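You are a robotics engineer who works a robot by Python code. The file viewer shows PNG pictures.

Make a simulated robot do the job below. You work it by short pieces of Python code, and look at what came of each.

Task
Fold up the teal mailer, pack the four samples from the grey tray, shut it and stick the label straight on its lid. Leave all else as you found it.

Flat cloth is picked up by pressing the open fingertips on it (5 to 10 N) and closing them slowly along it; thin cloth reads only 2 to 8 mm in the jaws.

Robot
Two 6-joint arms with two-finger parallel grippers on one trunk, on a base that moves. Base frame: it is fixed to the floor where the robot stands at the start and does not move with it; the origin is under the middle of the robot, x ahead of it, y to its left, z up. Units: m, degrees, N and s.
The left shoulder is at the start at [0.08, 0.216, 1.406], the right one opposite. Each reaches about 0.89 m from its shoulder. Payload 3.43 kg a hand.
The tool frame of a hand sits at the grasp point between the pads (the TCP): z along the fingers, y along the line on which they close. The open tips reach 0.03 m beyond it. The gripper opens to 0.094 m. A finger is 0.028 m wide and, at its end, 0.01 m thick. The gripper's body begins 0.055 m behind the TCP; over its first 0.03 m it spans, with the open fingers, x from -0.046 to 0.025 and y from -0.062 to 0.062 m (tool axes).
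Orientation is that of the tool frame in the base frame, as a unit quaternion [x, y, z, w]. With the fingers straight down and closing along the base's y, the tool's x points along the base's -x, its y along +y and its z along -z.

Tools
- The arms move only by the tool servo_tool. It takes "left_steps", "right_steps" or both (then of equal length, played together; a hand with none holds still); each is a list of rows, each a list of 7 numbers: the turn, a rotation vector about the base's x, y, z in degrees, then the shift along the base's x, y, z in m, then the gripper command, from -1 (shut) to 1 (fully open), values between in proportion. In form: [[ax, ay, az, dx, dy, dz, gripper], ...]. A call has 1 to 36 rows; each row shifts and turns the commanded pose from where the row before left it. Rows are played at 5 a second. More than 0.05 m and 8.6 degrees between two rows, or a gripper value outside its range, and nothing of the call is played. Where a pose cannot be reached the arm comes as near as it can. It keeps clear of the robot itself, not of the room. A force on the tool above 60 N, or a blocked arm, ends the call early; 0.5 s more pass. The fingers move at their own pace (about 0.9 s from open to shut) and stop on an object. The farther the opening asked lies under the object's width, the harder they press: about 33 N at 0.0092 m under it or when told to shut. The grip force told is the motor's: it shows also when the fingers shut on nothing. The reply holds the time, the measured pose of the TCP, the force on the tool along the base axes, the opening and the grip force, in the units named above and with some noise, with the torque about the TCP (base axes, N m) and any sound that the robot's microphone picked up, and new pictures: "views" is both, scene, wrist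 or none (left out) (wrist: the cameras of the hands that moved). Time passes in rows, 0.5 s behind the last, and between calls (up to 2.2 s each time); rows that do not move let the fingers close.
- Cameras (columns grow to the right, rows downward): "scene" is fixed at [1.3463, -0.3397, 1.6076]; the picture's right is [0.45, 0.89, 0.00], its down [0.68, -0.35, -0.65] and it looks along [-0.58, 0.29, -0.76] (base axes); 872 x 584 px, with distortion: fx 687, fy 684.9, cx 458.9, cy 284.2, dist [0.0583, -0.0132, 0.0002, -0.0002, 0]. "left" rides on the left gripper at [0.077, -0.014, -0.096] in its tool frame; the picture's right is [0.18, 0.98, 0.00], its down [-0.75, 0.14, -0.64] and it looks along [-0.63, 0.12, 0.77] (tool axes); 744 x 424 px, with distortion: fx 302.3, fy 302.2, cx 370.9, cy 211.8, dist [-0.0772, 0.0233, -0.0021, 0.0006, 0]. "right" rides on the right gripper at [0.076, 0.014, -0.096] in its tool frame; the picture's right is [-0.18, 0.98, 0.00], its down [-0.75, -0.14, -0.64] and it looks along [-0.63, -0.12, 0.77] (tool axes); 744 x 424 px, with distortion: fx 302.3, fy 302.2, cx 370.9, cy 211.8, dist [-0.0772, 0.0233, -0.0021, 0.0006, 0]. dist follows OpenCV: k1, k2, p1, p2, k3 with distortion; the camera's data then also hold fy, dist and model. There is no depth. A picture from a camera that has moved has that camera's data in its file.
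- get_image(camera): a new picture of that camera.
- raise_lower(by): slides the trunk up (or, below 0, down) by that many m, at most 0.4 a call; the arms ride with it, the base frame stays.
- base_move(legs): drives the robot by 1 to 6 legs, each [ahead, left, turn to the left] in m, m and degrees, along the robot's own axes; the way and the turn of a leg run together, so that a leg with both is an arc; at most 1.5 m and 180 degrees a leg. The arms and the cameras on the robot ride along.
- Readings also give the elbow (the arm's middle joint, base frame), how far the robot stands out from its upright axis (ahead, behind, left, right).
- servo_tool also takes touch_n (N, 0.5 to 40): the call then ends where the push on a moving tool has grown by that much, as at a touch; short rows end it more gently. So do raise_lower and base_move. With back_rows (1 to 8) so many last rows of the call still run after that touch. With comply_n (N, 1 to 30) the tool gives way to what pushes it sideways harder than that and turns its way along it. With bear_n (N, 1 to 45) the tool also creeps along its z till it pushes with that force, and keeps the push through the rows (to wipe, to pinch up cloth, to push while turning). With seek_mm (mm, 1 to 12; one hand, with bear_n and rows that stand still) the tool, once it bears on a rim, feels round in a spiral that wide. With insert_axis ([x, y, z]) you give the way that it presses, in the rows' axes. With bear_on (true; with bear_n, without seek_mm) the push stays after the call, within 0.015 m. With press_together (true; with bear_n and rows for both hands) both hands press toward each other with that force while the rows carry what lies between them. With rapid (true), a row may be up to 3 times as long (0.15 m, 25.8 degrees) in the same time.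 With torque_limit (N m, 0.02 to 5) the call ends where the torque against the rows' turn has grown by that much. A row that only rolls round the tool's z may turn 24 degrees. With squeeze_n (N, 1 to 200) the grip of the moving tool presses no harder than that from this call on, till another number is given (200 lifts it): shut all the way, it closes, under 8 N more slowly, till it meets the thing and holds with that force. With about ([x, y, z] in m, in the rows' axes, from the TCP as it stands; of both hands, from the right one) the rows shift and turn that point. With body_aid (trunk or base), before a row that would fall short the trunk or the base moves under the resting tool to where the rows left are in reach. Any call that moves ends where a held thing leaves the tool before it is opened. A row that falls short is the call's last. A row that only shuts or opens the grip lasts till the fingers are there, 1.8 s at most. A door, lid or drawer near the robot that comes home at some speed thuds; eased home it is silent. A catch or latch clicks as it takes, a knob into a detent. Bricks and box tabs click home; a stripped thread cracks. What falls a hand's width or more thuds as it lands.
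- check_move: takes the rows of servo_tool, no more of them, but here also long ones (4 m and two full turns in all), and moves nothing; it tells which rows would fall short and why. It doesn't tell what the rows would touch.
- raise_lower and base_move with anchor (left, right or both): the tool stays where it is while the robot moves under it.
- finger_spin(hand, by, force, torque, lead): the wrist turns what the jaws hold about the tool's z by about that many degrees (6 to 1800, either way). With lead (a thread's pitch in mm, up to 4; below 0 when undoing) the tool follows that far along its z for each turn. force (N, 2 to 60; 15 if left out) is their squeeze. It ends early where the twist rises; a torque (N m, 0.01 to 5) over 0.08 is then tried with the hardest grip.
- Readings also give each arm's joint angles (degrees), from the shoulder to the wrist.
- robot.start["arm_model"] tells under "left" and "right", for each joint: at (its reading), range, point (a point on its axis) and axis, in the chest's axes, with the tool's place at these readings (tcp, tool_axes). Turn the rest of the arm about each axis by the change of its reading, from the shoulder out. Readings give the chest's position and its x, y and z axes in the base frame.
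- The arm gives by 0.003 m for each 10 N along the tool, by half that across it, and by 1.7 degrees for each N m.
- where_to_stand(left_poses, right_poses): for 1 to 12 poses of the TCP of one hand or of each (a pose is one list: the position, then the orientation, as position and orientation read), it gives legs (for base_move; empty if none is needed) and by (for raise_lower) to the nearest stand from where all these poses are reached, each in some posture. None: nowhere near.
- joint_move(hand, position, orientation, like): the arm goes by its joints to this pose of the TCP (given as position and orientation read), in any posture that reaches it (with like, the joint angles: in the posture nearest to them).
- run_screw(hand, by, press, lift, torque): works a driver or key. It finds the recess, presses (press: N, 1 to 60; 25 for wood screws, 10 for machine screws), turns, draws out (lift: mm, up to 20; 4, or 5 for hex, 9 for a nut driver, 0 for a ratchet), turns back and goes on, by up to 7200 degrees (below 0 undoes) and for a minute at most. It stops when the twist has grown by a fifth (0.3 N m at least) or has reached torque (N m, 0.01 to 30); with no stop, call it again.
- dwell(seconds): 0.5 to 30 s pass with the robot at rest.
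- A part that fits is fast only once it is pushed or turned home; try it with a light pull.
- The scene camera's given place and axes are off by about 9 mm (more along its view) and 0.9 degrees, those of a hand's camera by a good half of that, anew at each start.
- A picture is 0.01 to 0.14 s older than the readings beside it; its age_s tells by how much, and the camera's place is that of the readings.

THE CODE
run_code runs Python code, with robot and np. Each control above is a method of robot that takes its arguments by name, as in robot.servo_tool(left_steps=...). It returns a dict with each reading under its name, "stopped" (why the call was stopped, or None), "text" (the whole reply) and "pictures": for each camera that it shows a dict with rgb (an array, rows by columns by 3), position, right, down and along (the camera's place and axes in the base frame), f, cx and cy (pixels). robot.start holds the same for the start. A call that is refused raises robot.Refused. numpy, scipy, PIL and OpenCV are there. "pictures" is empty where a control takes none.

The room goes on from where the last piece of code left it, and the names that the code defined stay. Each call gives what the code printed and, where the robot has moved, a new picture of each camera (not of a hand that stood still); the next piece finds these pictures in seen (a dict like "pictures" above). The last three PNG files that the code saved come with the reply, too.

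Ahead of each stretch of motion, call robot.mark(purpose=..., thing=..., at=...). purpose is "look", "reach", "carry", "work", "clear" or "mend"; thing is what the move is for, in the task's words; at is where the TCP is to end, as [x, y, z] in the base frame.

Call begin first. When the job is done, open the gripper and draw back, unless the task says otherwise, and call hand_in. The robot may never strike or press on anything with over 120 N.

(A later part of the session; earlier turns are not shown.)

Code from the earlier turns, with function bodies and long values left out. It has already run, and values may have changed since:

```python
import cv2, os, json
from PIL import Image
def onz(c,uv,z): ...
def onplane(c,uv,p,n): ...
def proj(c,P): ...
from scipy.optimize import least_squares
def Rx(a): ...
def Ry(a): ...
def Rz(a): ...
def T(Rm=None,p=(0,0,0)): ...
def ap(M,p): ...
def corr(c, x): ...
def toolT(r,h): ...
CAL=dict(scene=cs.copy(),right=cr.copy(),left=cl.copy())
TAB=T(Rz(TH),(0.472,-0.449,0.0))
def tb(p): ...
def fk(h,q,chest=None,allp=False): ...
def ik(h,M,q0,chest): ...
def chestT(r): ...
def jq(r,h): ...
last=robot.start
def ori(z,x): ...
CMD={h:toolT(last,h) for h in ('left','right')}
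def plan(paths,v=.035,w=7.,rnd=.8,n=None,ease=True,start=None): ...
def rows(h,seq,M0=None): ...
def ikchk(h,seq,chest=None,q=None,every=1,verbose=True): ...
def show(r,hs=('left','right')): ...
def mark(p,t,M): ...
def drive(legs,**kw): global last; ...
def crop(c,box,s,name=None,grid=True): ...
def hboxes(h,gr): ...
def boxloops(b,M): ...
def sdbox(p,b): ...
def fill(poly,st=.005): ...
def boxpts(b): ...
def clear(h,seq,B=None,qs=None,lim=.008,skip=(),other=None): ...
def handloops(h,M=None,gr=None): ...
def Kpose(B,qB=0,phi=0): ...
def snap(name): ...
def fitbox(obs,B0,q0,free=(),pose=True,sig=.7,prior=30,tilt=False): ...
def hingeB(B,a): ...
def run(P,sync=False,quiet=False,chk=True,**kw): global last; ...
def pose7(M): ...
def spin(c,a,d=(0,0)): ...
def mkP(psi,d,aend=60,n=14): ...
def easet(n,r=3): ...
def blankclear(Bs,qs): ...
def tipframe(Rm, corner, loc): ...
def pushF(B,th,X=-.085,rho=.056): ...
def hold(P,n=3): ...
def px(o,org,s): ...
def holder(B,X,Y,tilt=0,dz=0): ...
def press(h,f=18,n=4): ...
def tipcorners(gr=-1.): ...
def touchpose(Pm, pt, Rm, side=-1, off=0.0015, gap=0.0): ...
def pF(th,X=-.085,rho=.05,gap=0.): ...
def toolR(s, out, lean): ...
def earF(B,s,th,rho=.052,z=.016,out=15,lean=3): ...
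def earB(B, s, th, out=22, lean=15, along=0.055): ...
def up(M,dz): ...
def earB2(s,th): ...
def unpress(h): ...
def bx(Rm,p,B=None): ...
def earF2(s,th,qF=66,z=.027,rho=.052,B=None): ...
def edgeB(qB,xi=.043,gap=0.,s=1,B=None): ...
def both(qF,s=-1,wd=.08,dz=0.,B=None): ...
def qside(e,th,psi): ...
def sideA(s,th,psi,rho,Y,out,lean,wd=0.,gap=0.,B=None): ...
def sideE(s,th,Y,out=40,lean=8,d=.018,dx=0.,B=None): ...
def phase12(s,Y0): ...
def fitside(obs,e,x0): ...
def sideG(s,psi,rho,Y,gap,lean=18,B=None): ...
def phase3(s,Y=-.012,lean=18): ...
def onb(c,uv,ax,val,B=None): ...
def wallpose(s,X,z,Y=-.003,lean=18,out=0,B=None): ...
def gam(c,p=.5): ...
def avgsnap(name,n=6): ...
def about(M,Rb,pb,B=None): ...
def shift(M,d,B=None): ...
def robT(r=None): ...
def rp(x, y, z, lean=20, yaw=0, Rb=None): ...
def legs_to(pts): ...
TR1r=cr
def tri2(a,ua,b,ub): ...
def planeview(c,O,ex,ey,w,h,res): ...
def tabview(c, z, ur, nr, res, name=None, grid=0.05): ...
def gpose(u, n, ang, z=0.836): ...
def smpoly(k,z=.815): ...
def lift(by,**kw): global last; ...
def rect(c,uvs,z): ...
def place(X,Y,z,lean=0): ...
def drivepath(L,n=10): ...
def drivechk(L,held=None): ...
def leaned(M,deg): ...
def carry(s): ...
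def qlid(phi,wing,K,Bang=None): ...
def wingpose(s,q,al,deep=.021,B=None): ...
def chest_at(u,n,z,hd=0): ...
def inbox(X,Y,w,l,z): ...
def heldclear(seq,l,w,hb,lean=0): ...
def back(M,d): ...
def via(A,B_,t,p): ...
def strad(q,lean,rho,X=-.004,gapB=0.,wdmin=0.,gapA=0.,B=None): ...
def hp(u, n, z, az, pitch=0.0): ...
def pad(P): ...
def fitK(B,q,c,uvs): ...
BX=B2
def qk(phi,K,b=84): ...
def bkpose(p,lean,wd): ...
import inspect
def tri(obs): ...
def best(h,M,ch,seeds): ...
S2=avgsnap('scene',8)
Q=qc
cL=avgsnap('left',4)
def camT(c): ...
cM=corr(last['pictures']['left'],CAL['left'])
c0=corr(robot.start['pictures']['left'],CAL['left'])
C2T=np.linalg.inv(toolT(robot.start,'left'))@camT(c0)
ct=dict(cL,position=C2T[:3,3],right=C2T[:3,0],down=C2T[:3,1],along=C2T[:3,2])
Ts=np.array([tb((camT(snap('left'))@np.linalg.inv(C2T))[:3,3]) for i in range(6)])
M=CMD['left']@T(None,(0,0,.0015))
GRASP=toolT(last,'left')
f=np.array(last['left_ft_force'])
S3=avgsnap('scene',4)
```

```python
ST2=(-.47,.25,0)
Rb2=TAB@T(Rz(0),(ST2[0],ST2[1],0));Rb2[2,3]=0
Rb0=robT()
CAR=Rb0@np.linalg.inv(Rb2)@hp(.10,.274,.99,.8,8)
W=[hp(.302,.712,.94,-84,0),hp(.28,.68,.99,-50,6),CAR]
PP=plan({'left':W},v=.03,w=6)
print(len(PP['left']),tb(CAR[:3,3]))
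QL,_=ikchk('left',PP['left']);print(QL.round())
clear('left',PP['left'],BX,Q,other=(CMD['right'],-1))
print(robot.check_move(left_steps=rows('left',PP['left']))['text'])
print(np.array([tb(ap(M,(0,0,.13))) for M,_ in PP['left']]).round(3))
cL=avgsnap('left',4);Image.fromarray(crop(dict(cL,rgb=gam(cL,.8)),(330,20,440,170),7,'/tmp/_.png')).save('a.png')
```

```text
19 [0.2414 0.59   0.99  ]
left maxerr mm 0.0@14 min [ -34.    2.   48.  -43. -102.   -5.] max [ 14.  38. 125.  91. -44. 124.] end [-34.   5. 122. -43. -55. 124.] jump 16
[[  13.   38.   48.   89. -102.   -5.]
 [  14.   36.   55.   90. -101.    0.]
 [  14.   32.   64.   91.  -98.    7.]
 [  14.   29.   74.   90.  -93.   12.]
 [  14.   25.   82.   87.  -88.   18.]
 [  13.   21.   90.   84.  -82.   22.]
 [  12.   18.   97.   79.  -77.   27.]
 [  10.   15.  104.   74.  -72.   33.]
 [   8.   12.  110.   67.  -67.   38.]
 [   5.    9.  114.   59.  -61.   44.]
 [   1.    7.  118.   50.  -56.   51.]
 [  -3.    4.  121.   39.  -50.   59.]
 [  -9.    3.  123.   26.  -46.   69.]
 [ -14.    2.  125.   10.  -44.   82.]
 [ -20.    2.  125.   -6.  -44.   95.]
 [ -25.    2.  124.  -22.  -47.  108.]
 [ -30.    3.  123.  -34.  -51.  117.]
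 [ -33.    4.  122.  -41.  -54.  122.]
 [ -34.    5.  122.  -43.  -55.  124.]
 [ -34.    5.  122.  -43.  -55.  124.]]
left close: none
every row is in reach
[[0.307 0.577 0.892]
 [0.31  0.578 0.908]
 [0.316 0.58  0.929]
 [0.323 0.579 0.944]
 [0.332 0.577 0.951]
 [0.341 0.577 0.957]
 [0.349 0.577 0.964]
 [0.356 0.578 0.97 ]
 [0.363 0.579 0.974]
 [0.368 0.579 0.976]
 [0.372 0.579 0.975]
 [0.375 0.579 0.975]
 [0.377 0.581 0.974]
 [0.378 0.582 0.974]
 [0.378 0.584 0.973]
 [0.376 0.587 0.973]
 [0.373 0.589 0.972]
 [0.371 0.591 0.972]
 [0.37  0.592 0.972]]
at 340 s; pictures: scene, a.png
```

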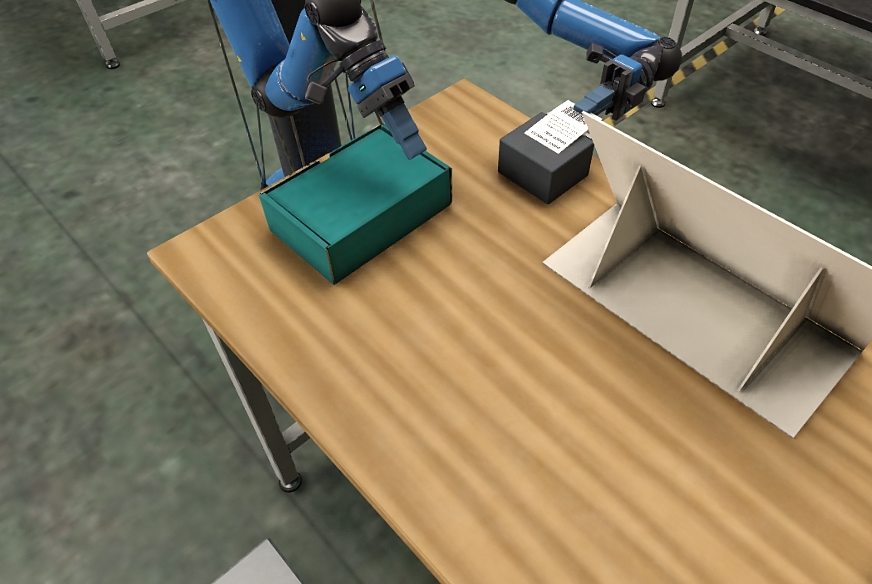

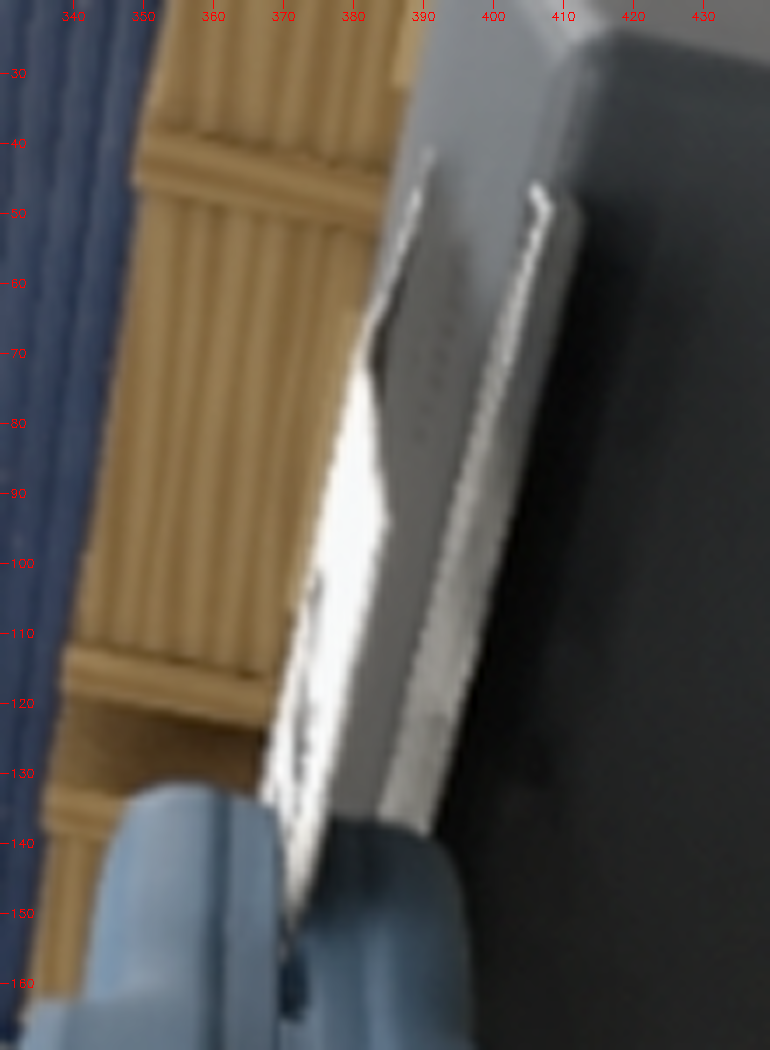

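```python
mark('carry','label',CAR)
r=run(PP,sync=True)
S3=avgsnap('scene',6);Image.fromarray(crop(S3,(440,0,640,160),6,'/tmp/_.png')).save('a.png')
cL=avgsnap('left',4);Image.fromarray(crop(dict(cL,rgb=gam(cL,.8)),(330,0,520,170),6,'/tmp/_.png')).save('b.png')
```

```text
stopped: None t 343.7
left tab [0.2424 0.5904 0.9883] dev [ 1.   0.4 -1.7] 0.3deg F(tab) [-0.1  0.3  0.5] M [-0.01  0.    0.01] w 0.0002 gf 32.8 q [-34.   5. 121. -44. -55. 124.]
right tab [0.2363 0.3514 0.9727] dev [ 0.   0.  -0.4] 0.0deg F(tab) [-0.9 -0.8  0.5] M [ 0.04  0.03 -0.01] w 0.0 gf 23.6 q [  -0.   15.  131.   -1. -101.  -90.]
  | left joints allow a turn about the tool's z of: [290.0, -40.0]
at 344 s; pictures: scene, left, a.png, b.png
```

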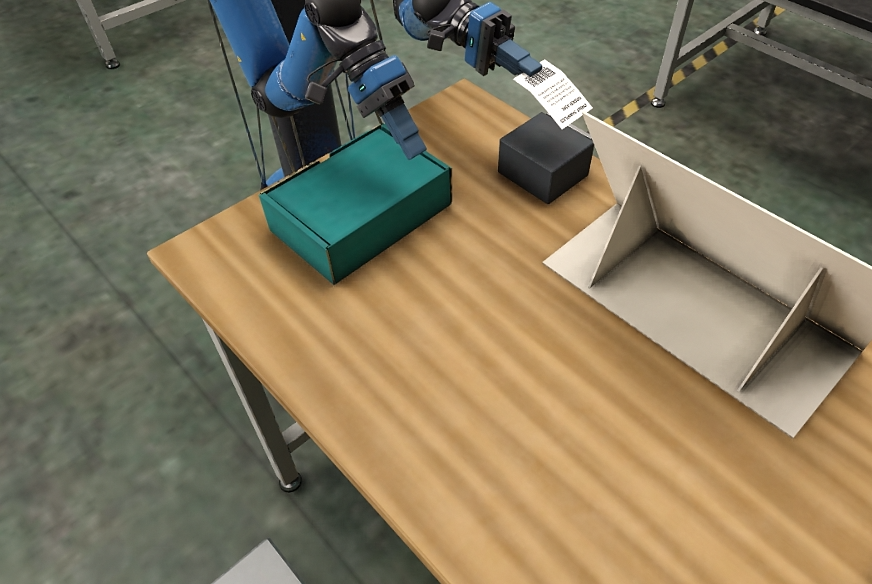

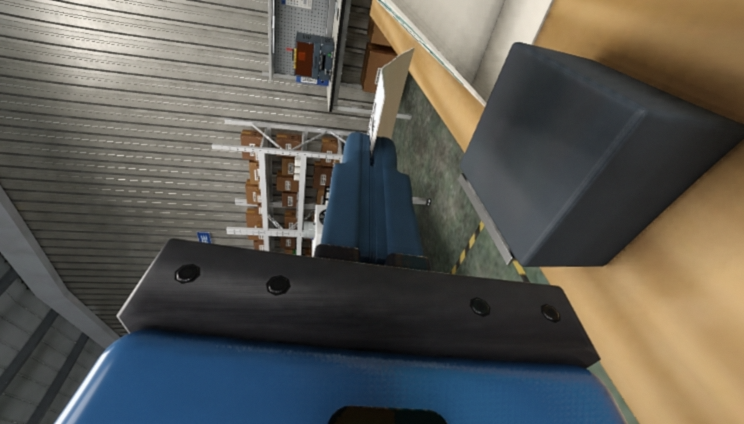

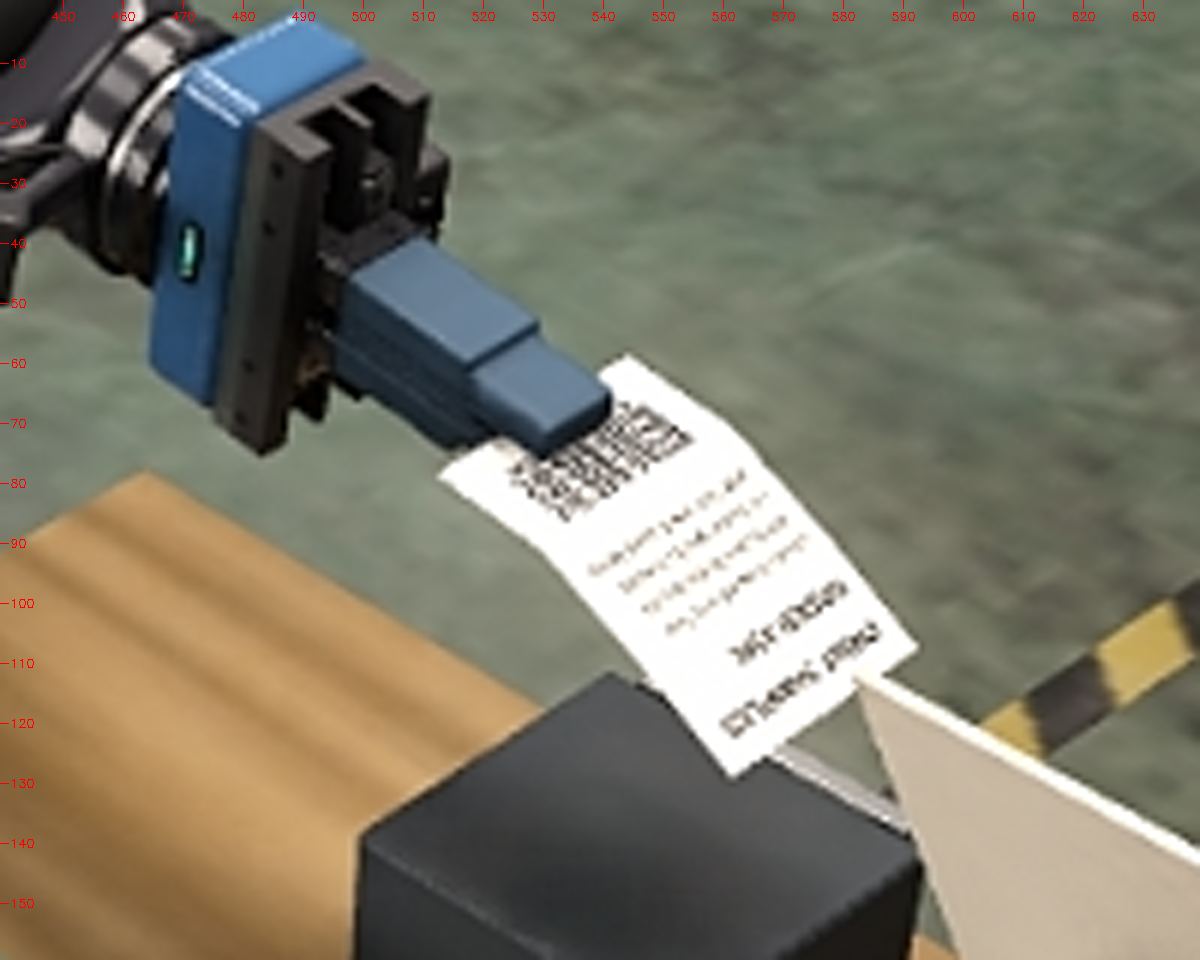

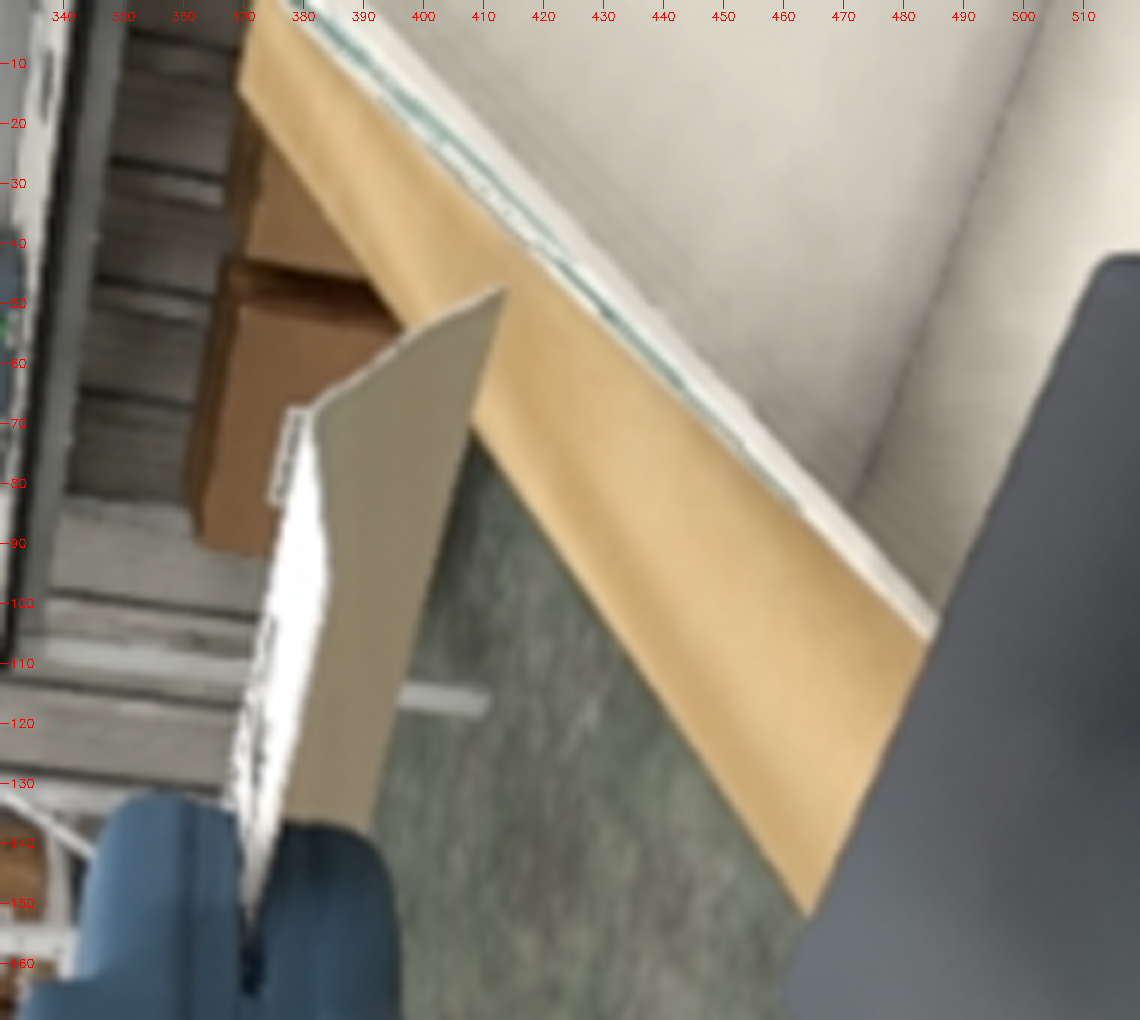

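```python
def lblpts(x):
    # tool frame: x offset, near end z, yaw, droop1, droop2
    x0,z0,yaw,a1,a2=x[:5];Wd,Ln=.077,.1143;s=Ln/3
    M=T(Ry(yaw),(x0,0,z0));P={}
    P['D']=ap(M,(Wd/2,0,0));P['C']=ap(M,(-Wd/2,0,0))
    M=M@T(Rx(-a1),(0,0,s));P['J1+']=ap(M,(Wd/2,0,0));P['J1-']=ap(M,(-Wd/2,0,0))
    M=M@T(Rx(-a2),(0,0,s));P['J2+']=ap(M,(Wd/2,0,0));P['J2-']=ap(M,(-Wd/2,0,0))
    P['A']=ap(M,(Wd/2,0,s));P['B']=ap(M,(-Wd/2,0,s));return P
def fitlbl(Mt,cS,oS,oL):
    def rs(x):
        P=lblpts(x);r=list((proj(ct,[P[k] for k in oL])-np.array(list(oL.values()))).ravel())
        r+=list((proj(cS,ap(Mt,[P[k] for k in oS])+x[5:8])-np.array(list(oS.values()))).ravel())
        return np.r_[r,x[5:8]/.003]
    s=least_squares(rs,[0,.015,0,15,5,0,0,0],x_scale='jac');print(s.x.round(4),'res',s.fun.round(1));return s.x
Mt=camT(snap('left'))@np.linalg.inv(C2T)
xl=fitlbl(Mt,S3,{'D':(512.5,79.),'C':(544.3,58.3),'J1+':(530,91.7),'J1-':(560.3,69.5),'A':(561.5,129.3),'B':(592.8,107.5)},{'D':(384.3,93.7),'J1+':(381.7,67.8),'J2+':(397.8,55.3),'A':(413.8,47.)})
print({k:v.round(4) for k,v in lblpts(xl).items()})
L=legs_to([ST2]);print(L);drivechk(L)
mark('carry','label',hp(.10,.274,.99,.8,8))
r=drive(L)
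```

```text
[ 0.0001  0.0139 -1.0399 17.1223  4.5535 -0.001  -0.0011  0.0003] res [ 0.7  0.3 -0.5 -0.3  0.1 -0.3  0.1  0.4 -0.7 -0.4 -0.6  0.3  0.  -0.3  1.4  1.2  0.3 -0.3 -0.2 -0.4 -0.3 -0.4  0.1]
{'D': array([0.0386, 0.    , 0.0146]), 'C': array([-0.0384,  0.    ,  0.0132]), 'J1+': array([0.0379, 0.    , 0.0527]), 'J1-': array([-0.039 ,  0.    ,  0.0513]), 'J2+': array([0.0373, 0.0112, 0.0891]), 'J2-': array([-0.0397,  0.0112,  0.0877]), 'A': array([0.0366, 0.0253, 0.1245]), 'B': array([-0.0404,  0.0253,  0.1231])}
[[-0.14107439779714318, -0.3171126574348374, 0.09999999999999432]]
left {'box': np.float64(0.063), 'card': np.float64(0.184), 'disp': np.float64(0.096)}
right {'box': np.float64(0.063), 'card': np.float64(0.249), 'disp': np.float64(0.213)}
axis to table 0.343 end [-0.47  0.25  0.  ]
stopped: None t 346.6
left tab [0.0987 0.2763 0.987 ] dev [0. 0. 0.] 0.0deg F(tab) [-1.1 -0.7 -0.2] M [-0.05  0.01 -0.01] w 0.0002 gf 32.7 q [-34.   5. 121. -44. -55. 124.]
right tab [0.0928 0.0384 0.9732] dev [0. 0. 0.] 0.0deg F(tab) [0.2 0.4 0.2] M [ 0.03 -0.02 -0.01] w 0.0 gf 23.9 q [  -0.   15.  131.   -1. -101.  -90.]
robot [-0.0512, -0.3456, 16.7] tab [-0.471   0.2502  0.    ] chest [-0.0522, -0.3431, 1.2181] stands [0.601, 0.389, 0.383, 0.327]
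at 347 s; pictures: scene, right, left
```

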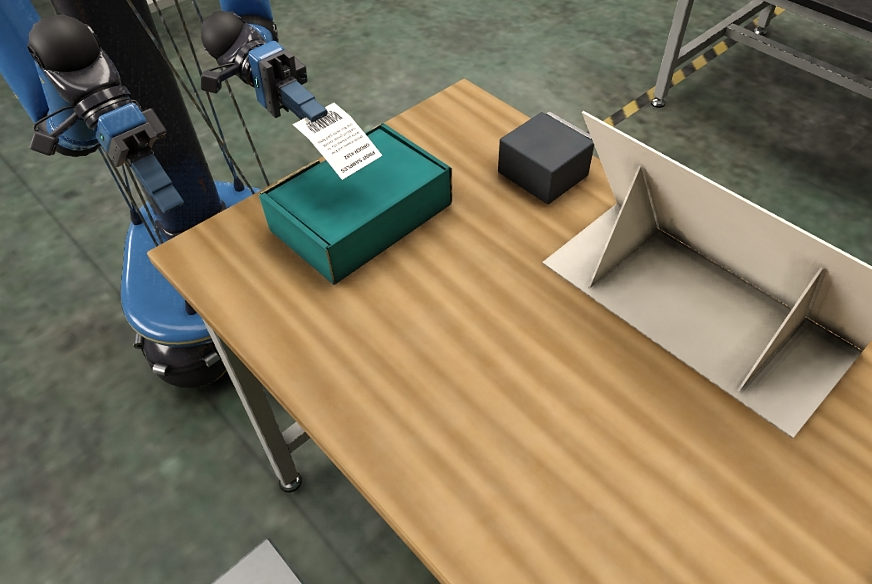

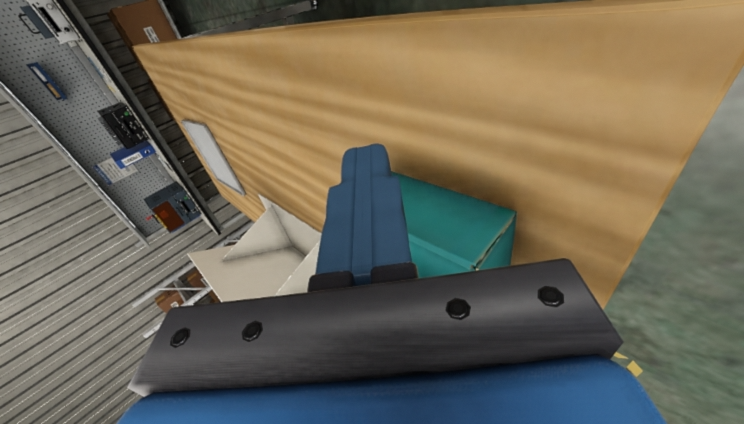

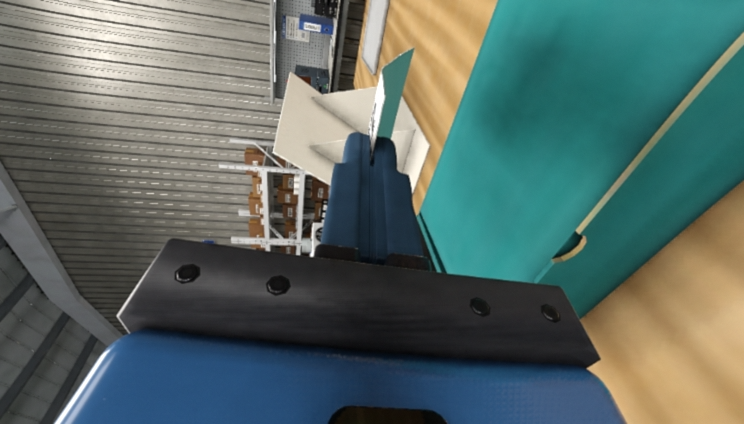

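```python
im=TR1r['rgb'][0:150,290:700][::-1,::-1];Image.fromarray(np.ascontiguousarray(im)).resize((1640,600),Image.LANCZOS).save('c.png')
S4=avgsnap('scene',12)
def edge(c,P0,P1,rng=2.5,sign=0,ch=None,n=25,t=(.08,.92)):
    im=c['rgb'].astype(np.float32);im=im.mean(2) if ch is None else im@np.array(ch,np.float32)
    ts=np.linspace(*t,n);uv=proj(c,[P0+(P1-P0)*x for x in ts]);d=uv[-1]-uv[0];d/=np.linalg.norm(d);nn=np.array([-d[1],d[0]])
    ss=np.arange(-rng,rng+.01,.1);o=[]
    for p in uv:
        pr=0
        for a in (-1,-.5,0,.5,1):
            q=(p+a*d+ss[:,None]*nn).astype(np.float32);pr=pr+cv2.remap(im,q[None,:,0],q[None,:,1],cv2.INTER_CUBIC)[0]
        gr=np.gradient(pr);gr=np.abs(gr) if sign==0 else np.maximum(0,sign*gr)
        k=np.argmax(gr);wgt=np.where((np.abs(ss-ss[k])<1.2),np.maximum(gr-.3*gr[k],0),0);o.append(p+nn*(wgt@ss)/max(wgt.sum(),1e-9))
    return np.array(o)
Bi=np.linalg.inv(BX)
def lidedge(c,a,b,**k):
    a=np.array(a);b=np.array(b);uv=edge(c,ap(BX,a),ap(BX,b),**k);zs=np.linspace(a[2],b[2],len(uv))
    P=np.array([ap(Bi,onz(c,u,BX[2,3]+z)) for u,z in zip(uv,zs)]);i=0 if abs(b[0]-a[0])>abs(b[1]-a[1]) else 1
    p=np.polyfit(P[:,i],P[:,1-i],1);print('XY'[1-i],'at 0: %.4f'%p[1],'turn %.2f deg'%(np.degrees(np.arctan(p[0]))*(1 if i==0 else -1)),'rms %.2f'%(1000*np.std(P[:,1-i]-np.polyval(p,P[:,i]))))
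    return P
lidedge(S2,(-.11,-.083,.0765),(.11,-.083,.0765));lidedge(S2,(-.11,.079,.0745),(.11,.079,.0745),rng=1.8)
lidedge(S2,(.115,-.08,.0765),(.115,.075,.0745),rng=1.6);lidedge(S2,(-.126,-.08,.0795),(-.126,.08,.0795),rng=1.6)
lidedge(S2,(-.12,-.084,0),(.12,-.084,0),rng=3);lidedge(S2,(-.127,-.08,0),(-.127,.08,0),rng=3)
Image.fromarray(crop(S4,(250,80,460,260),6,'/tmp/_.png')).save('a.png')
O=ap(BX,(.14,-.11,.0755));Image.fromarray(planeview(S2,O,-BX[:3,0],BX[:3,1],.28,.22,.00025)).save('b.png')
```

```text
Y at 0: -0.0829 turn 0.89 deg rms 0.08
Y at 0: 0.0797 turn -0.49 deg rms 2.45
X at 0: 0.1143 turn 1.54 deg rms 0.15
X at 0: -0.1279 turn -0.13 deg rms 0.95
Y at 0: -0.0865 turn 0.87 deg rms 0.11
X at 0: -0.1268 turn 0.85 deg rms 1.66
at 347 s; pictures: c.png, a.png, b.png
```

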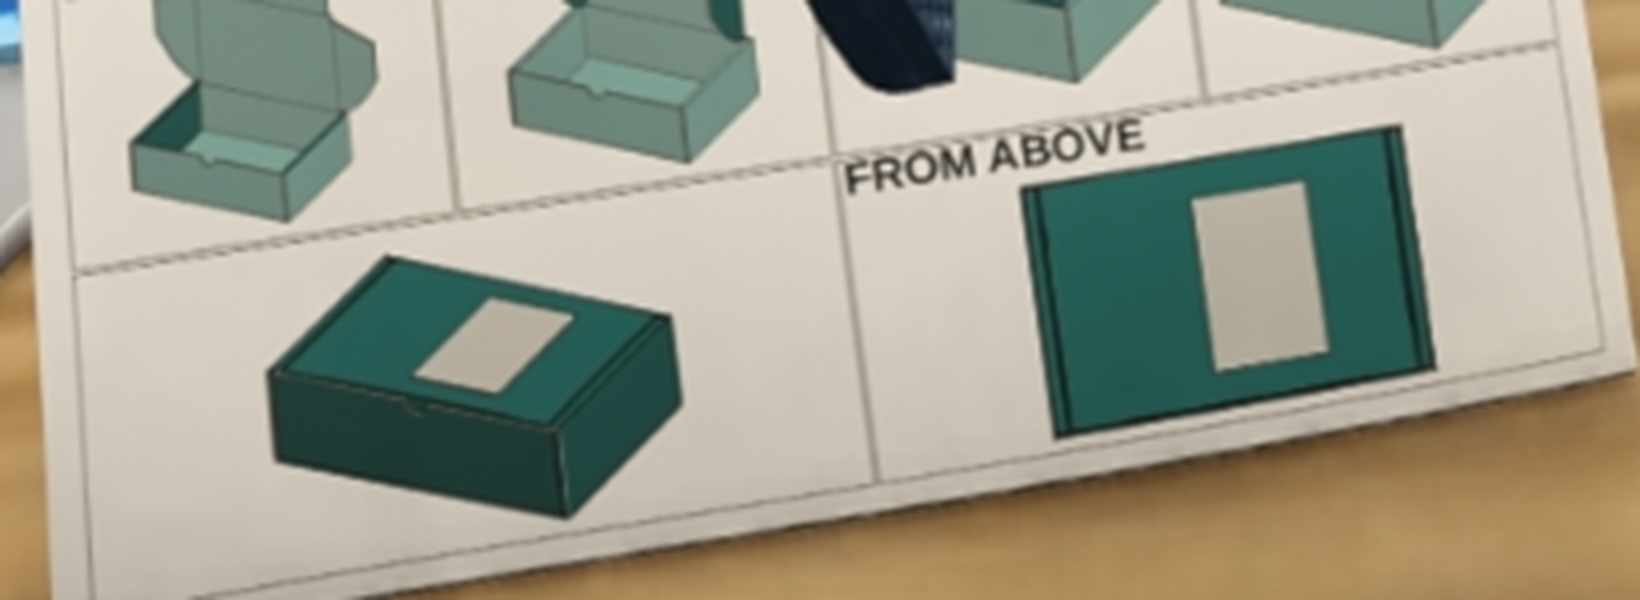

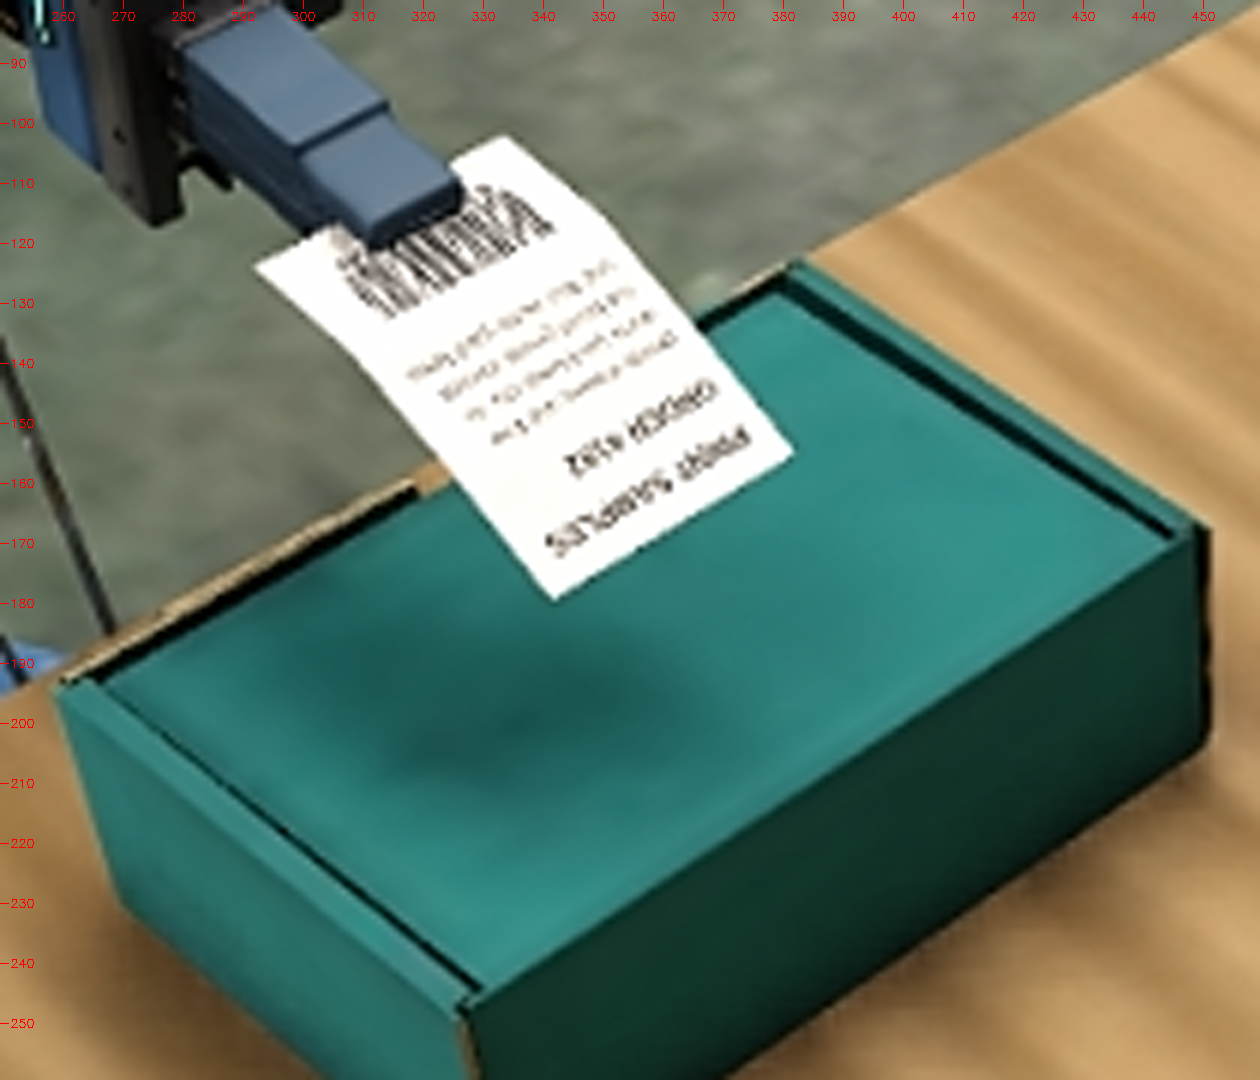

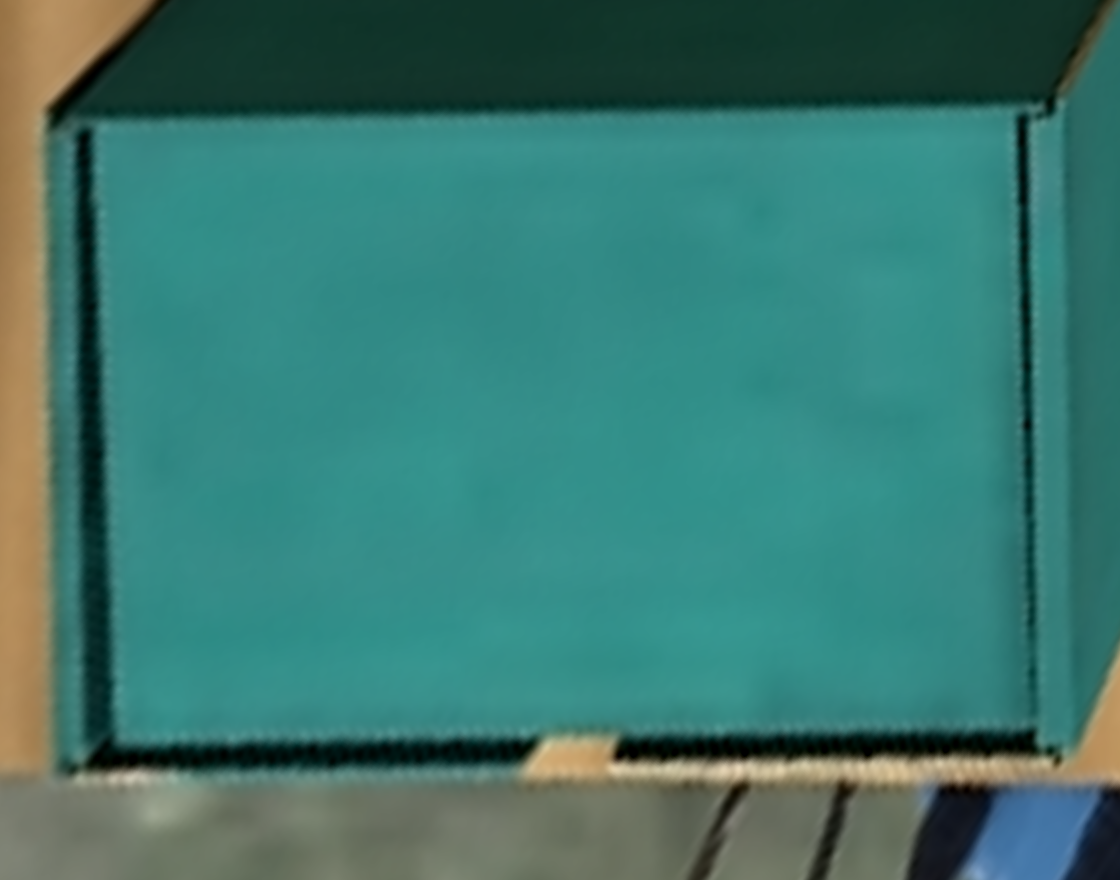

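```python
BX=BX@T(Rz(.88),(-.0015,0,0));BXi=np.linalg.inv(BX);Bi=BXi
Mt=camT(snap('left'))@np.linalg.inv(C2T)
cL=avgsnap('left',4)
f6=lambda X,Y:(250+X/6-.5,80+Y/6-.5)
xl=fitlbl(Mt,S4,{'D':f6(252,266),'C':f6(507,134),'J1+':f6(354,357),'J1-':f6(603,212),'A':f6(555,602),'B':f6(796,452)},{'D':(384.3,93.7),'J1+':(381.7,67.8),'J2+':(397.8,55.3),'A':(413.8,47.)})
P={k:ap(Bi@Mt,v)+Bi[:3,:3]@xl[5:8] for k,v in lblpts(xl).items()};print({k:v.round(4) for k,v in P.items()})
for a,b in (('A','B'),('J1+','A'),('J1-','B'),('D','J1+'),('C','J1-')): lidedge(S4,P[a],P[b],rng=2)
print((Bi@Mt).round(4))
# static shape of the three-piece label
from scipy.optimize import minimize
SG=.1143/3;KS=2*np.cos(np.radians(26))/np.radians(17.1)
def shape(p,h1):
    # p: pitch of the held piece; h1: height of the first joint over the lid
    p=np.radians(p)
    E=lambda t:.5*KS*((t[0]-p)**2+(t[1]-t[0])**2)-1.5*np.sin(t[0])-.5*np.sin(t[1])
    s=minimize(E,[p,p],constraints=[{'type':'ineq','fun':lambda t:h1/SG-np.sin(t[0])-np.sin(t[1])},{'type':'ineq','fun':lambda t:h1/SG-np.sin(t[0])}])
    return np.degrees(s.x),SG*np.cos(s.x).sum(),SG*np.sin(s.x).sum()
print(shape(8,1),shape(14,1),shape(14,.02),shape(14,.009))
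```

```text
[-0.0003  0.0153 -0.8685 17.3673  4.3176  0.0005 -0.0013 -0.0011] res [ 0.3  0.3 -0.7 -0.3  0.1 -0.4  0.   0.3  0.1  0.2 -0.5 -0.3 -0.1 -0.4  0.2  0.5 -0.  -0.3  0.4 -0.   0.2 -0.4 -0.4]
{'D': array([-0.0564,  0.0559,  0.1843]), 'C': array([0.0206, 0.0559, 0.1846]), 'J1+': array([-0.0564,  0.0181,  0.1792]), 'J1-': array([0.0206, 0.0181, 0.1794]), 'J2+': array([-0.0563, -0.0164,  0.163 ]), 'J2-': array([ 0.0207, -0.0164,  0.1632]), 'A': array([-0.0563, -0.0496,  0.1443]), 'B': array([ 0.0207, -0.0496,  0.1445])}
Y at 0: -0.0493 turn -0.44 deg rms 0.10
X at 0: -0.0574 turn 3.82 deg rms 0.18
X at 0: 0.0189 turn 4.62 deg rms 0.23
X at 0: -0.0558 turn 0.82 deg rms 0.05
X at 0: 0.0208 turn 1.16 deg rms 0.09
[[-0.9999  0.0032 -0.0148 -0.0166]
 [ 0.0151  0.1349 -0.9907  0.0711]
 [-0.0012 -0.9909 -0.135   0.1876]
 [ 0.      0.      0.      1.    ]]
(array([25.0959, 29.2528]), np.float64(0.06774449797827524), np.float64(0.034777659192100435)) (array([30.2751, 34.2135]), np.float64(0.06441044462120395), np.float64(0.04063100373367359)) (array([16.8096, 13.6354]), np.float64(0.07349820372310652), np.float64(0.019999999927779358)) (array([10.127 ,  3.4622]), np.float64(0.07553688470438619), np.float64(0.008999999999991225))
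at 347 s; pictures: none, as the robot has not moved
```

```python
def lidedge(c,a,b,t=(.08,.92),**k):
    a=np.array(a);b=np.array(b);uv=edge(c,ap(BX,a),ap(BX,b),t=t,**k);zs=a[2]+(b[2]-a[2])*np.linspace(*t,len(uv))
    P=np.array([ap(BXi,onz(c,u,BX[2,3]+z)) for u,z in zip(uv,zs)]);i=0 if abs(b[0]-a[0])>abs(b[1]-a[1]) else 1
    p=np.polyfit(P[:,i],P[:,1-i],1);print('XY'[1-i],'mid: %.4f'%P[:,1-i].mean(),'turn %.2f deg'%(np.degrees(np.arctan(p[0]))*(1 if i==0 else -1)),'rms %.2f'%(1000*np.std(P[:,1-i]-np.polyval(p,P[:,i]))))
    return P
for a,b in (('A','B'),('J1+','A'),('J1-','B'),('D','J1+'),('C','J1-')): lidedge(S4,P[a],P[b],rng=2)
zl=lambda Y:.0755-.018*Y
LX,YF=-.0206,-.0582
LT=T(Ry(-.8),(-.0001,0,.0147))@T(None,(0,0,SG))   # first joint in the tool frame
def lay(p,h1,dX=0,dY=0,dyaw=0):
    _,ext,_=shape(p,h1);pr=np.radians(p)
    F=T(Rz(dyaw),(LX+dX,YF+dY,0))@T(ori((0,-np.cos(pr),-np.sin(pr)),(-1,0,0)),(0,ext,zl(YF)+h1))
    return BX@F@np.linalg.inv(LT)
HOV=lay(14,.0406+.008)
def rpress(X,Y,dz=0,lean=28):
    # the front finger's outer edge is the lowest
    Rm=Rx(-lean)@ori((0,0,-1),(-1,0,0));s=np.sign(Rm[1,1])
    return BX@tipframe(Rm,(X,Y,zl(Y)+dz),(0,s*.008,.0295))
RH=rpress(-.085,-.035,.055)
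PP=plan({'left':[HOV],'right':[RH]},v=.03,w=6)
QL,_=ikchk('left',PP['left']);QR,_=ikchk('right',PP['right'])
clear('left',PP['left'],BX,Q);clear('right',PP['right'],BX,Q,other=PP['left'])
def armgap(ML,MR,qR):
    q,e=ik('right',MR,qR,chestT(last));_,pts=fk('right',q,chestT(last),True)
    seg=np.vstack([np.linspace(pts[2],pts[3],8),np.linspace(pts[3],pts[4],14)]);pl=ap(np.linalg.inv(ML),seg)
    return q.round(),{k:round(float(sdbox(pl,b).min()),3) for k,b in hboxes('left',-1).items() if k in('cam','body','wrist','mount')}
FIN=lay(14,.008)
print(armgap(HOV,RH,QR[-1]),armgap(FIN,rpress(LX,-.039),QR[-1]),armgap(back(FIN,.05),rpress(LX,.04),QR[-1]),sep='\n')
clear('right',[(rpress(LX,-.039),-1)],None,None,other=(FIN,-1));clear('left',[(FIN,-1)],BX,Q)
print(ap(BXi,HOV[:3,3]),ap(BXi,FIN[:3,3]))
```

```text
Y mid: -0.0492 turn -0.40 deg rms 0.10
X mid: -0.0564 turn -0.20 deg rms 0.16
X mid: 0.0202 turn -0.16 deg rms 0.21
X mid: -0.0564 turn -0.19 deg rms 0.05
X mid: 0.0201 turn -0.05 deg rms 0.09
left maxerr mm 0.0@3 min [-34.   5. 115. -44. -55. 125.] max [-33.   6. 121. -41. -54. 126.] end [-33.   6. 115. -41. -55. 126.] jump 1
right maxerr mm 0.0@7 min [ -19.   16.   91.   -8. -105.  -89.] max [  -1.   40.  129.   -1. -101.  -77.] end [ -19.   40.   91.   -8. -104.  -77.] jump 7
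left close: none
right close: none
(array([ -19.,   40.,   91.,   -8., -104.,  -77.]), {'body': 0.081, 'wrist': 0.061, 'cam': 0.036, 'mount': 0.039})
(array([-25.,  39.,  81., -11., -94., -70.]), {'body': 0.05, 'wrist': 0.026, 'cam': 0.044, 'mount': 0.042})
(array([ -29.,   29.,  100.,  -13., -103.,  -68.]), {'body': 0.035, 'wrist': 0.012, 'cam': 0.028, 'mount': 0.022})
right close: none
left close: tip+/L 4@0, fin+/L 5@0
[-0.0205  0.0575  0.1379] [-0.0205  0.0687  0.0973]
at 347 s; pictures: none, as the robot has not moved
```

```python
def rpress(X,Y,dz=0,lean=28,psi=50):
    Rm0=Rx(-lean)@ori((0,0,-1),(-1,0,0));s=np.sign(Rm0[1,1])
    return BX@tipframe(Rz(psi)@Rm0,(X,Y,zl(Y)+dz),(0,s*.008,.0295))
def armgap(ML,MR,qR,ch=None):
    ch=chestT(last) if ch is None else ch
    q,e=ik('right',MR,qR,ch);_,pts=fk('right',q,ch,True)
    seg=np.vstack([np.linspace(pts[2],pts[3],8),np.linspace(pts[3],pts[4],14)]);pl=ap(np.linalg.inv(ML),seg)
    return '%s e%.0f gap %.3f elbow %s'%(q.round(),e*1000,min(float(sdbox(pl,b).min()) for k,b in hboxes('left',-1).items()),tb(pts[2]).round(2))
q0=jq(last,'right')
for dz in (0,.09):
  ch=up(chestT(last),dz)
  print('left',ik('left',FIN,QL[-1],ch)[0].round(),ik('left',back(FIN,.06),QL[-1],ch)[0].round())
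  for psi,lean in ((45,32),(60,32),(60,40),(75,35),(75,42),(90,40)):
    print(dz,psi,lean,armgap(FIN,rpress(LX,-.039,0,lean,psi),q0,ch),'|',armgap(back(FIN,.06),rpress(LX+.02,.04,0,lean,psi),q0,ch))
```

```text
left [-34.   2. 111. -46. -51. 133.] [-40.  -4. 121. -50. -57. 135.]
0 45 32 [ -16.   37.   83.   16.  -92. -116.] e0 gap 0.038 elbow [-0.15  0.11  0.95] | [ -21.   27.  101.   13.  -98. -110.] e0 gap 0.009 elbow [-0.21  0.11  0.91]
0 60 32 [ -14.   40.   77.   23.  -95. -131.] e0 gap 0.048 elbow [-0.14  0.1   0.97] | [ -18.   30.   97.   22. -101. -125.] e0 gap 0.022 elbow [-0.19  0.1   0.92]
0 60 40 [ -12.   36.   81.   30.  -89. -133.] e0 gap 0.057 elbow [-0.15  0.09  0.95] | [ -16.   26.  100.   28.  -95. -126.] e0 gap 0.035 elbow [-0.21  0.09  0.91]
0 75 35 [ -11.   44.   70.   32.  -96. -147.] e0 gap 0.063 elbow [-0.12  0.09  0.98] | [ -15.   32.   91.   31. -103. -139.] e0 gap 0.039 elbow [-0.18  0.09  0.93]
0 75 42 [  -9.   41.   72.   38.  -93. -149.] e0 gap 0.072 elbow [-0.13  0.08  0.97] | [ -13.   29.   93.   38.  -98. -141.] e0 gap 0.051 elbow [-0.19  0.08  0.92]
0 90 40 [  -9.   49.   58.   40.  -98. -164.] e0 gap 0.082 elbow [-0.1   0.08  1.01] | [ -12.   35.   83.   41. -105. -154.] e0 gap 0.054 elbow [-0.16  0.09  0.94]
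left [-34.  -0.  97. -59. -41. 151.] [-40.  -7. 107. -60. -48. 152.]
0.09 45 32 [ -16.   33.   74.   16.  -79. -120.] e0 gap 0.077 elbow [-0.17  0.1   1.02] | [ -21.   21.   93.   13.  -85. -113.] e0 gap 0.046 elbow [-0.24  0.1   0.98]
0.09 60 32 [ -14.   36.   68.   23.  -82. -136.] e0 gap 0.085 elbow [-0.15  0.1   1.04] | [ -18.   24.   88.   22.  -88. -130.] e0 gap 0.049 elbow [-0.22  0.09  0.99]
0.09 60 40 [ -12.   33.   71.   30.  -77. -140.] e0 gap 0.082 elbow [-0.17  0.08  1.02] | [ -16.   20.   91.   28.  -82. -133.] e0 gap 0.052 elbow [-0.24  0.08  0.98]
0.09 75 35 [ -11.   40.   60.   32.  -85. -154.] e0 gap 0.097 elbow [-0.13  0.09  1.06] | [ -15.   27.   83.   30.  -91. -146.] e0 gap 0.057 elbow [-0.2   0.09  1.  ]
0.09 75 42 [  -9.   38.   60.   39.  -82. -157.] e0 gap 0.098 elbow [-0.14  0.08  1.05] | [ -13.   25.   83.   37.  -87. -149.] e0 gap 0.064 elbow [-0.21  0.08  0.99]
0.09 90 40 [  -9.   47.   46.   39.  -87. -172.] e4 gap 0.118 elbow [-0.11  0.08  1.09] | [ -12.   31.   73.   39.  -95. -163.] e0 gap 0.070 elbow [-0.18  0.08  1.02]
at 347 s; pictures: none, as the robot has not moved
```

```python
def rpress(X,Y,dz=0,lean=30,psi=60):
    Rm0=Rx(-lean)@ori((0,0,-1),(-1,0,0));s=np.sign(Rm0[1,1])
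    return BX@tipframe(Rz(psi)@Rm0,(X,Y,zl(Y)+dz),(0,s*.008,.0295))
LT=T(Ry(-.75),(-.0001,0,.0147))@T(None,(0,0,SG))
HOV=lay(14,.0406+.008);FIN=lay(14,.008)
mark('carry','label',HOV)
r=lift(.10,anchor='both');show(r)
RH=rpress(-.10,-.025,.05)
PP=plan({'left':[HOV],'right':[RH]},v=.03,w=6)
QL,_=ikchk('left',PP['left']);QR,_=ikchk('right',PP['right'])
clear('left',PP['left'],BX,Q);clear('right',PP['right'],BX,Q,other=PP['left'])
print(armgap(HOV,RH,QR[-1]));print(armgap(FIN,rpress(LX,-.039),QR[-1]))
r=run(hold(PP,1),sync=True)
S5=avgsnap('scene',12);Image.fromarray(crop(S5,(250,90,460,270),6,'/tmp/_.png')).save('a.png')
```

```text
chest [-0.0502, -0.3452, 1.3143] None
stopped: None t 348.6
left tab [0.0975 0.2754 0.988 ] dev [0. 0. 0.] 0.0deg F(tab) [-0.3  0.6  0.7] M [ 0.03 -0.02  0.01] w 0.0002 gf 32.9 q [-34.  -1. 109. -56. -43. 142.]
right tab [0.093  0.0365 0.9722] dev [0. 0. 0.] 0.0deg F(tab) [ 0.2 -0.4 -0.5] M [0.02 0.03 0.01] w 0.0 gf 23.3 q [ -0.   4. 123.  -1. -82. -90.]
left maxerr mm 0.0@9 min [-34.  -1. 102. -56. -43. 142.] max [-33.   1. 109. -52. -43. 143.] end [-33.   1. 102. -52. -43. 143.] jump 1
right maxerr mm 0.0@11 min [  -7.    5.   80.    0.  -96. -138.] max [ -1.  34. 122.  24. -83. -91.] end [  -7.   34.   80.   24.  -96. -138.] jump 5
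left close: none
right close: none
[  -7.   34.   80.   24.  -96. -138.] e0 gap 0.108 elbow [-0.16  0.06  1.04]
[ -15.   37.   66.   22.  -83. -136.] e0 gap 0.089 elbow [-0.15  0.1   1.05]
stopped: None t 351.7
left tab [0.1136 0.2707 0.9416] dev [ 1.  -0.5  1.5] 0.3deg F(tab) [0.5 0.5 0.3] M [0.01 0.01 0.01] w 0.0002 gf 33.4 q [-33.   2. 102. -52. -43. 142.]
right tab [0.1927 0.1881 0.9573] dev [-0.9  0.9 -0.4] 0.4deg F(tab) [ 1.2 -0.1  1.2] M [0.02 0.   0.02] w 0.0 gf 23.3 q [  -7.   34.   81.   24.  -96. -139.]
  | left joints allow a turn about the tool's z of: [310.0, -30.0]
  | right joints allow a turn about the tool's z of: [310.0, -30.0]
at 352 s; pictures: scene, right, left, a.png
```

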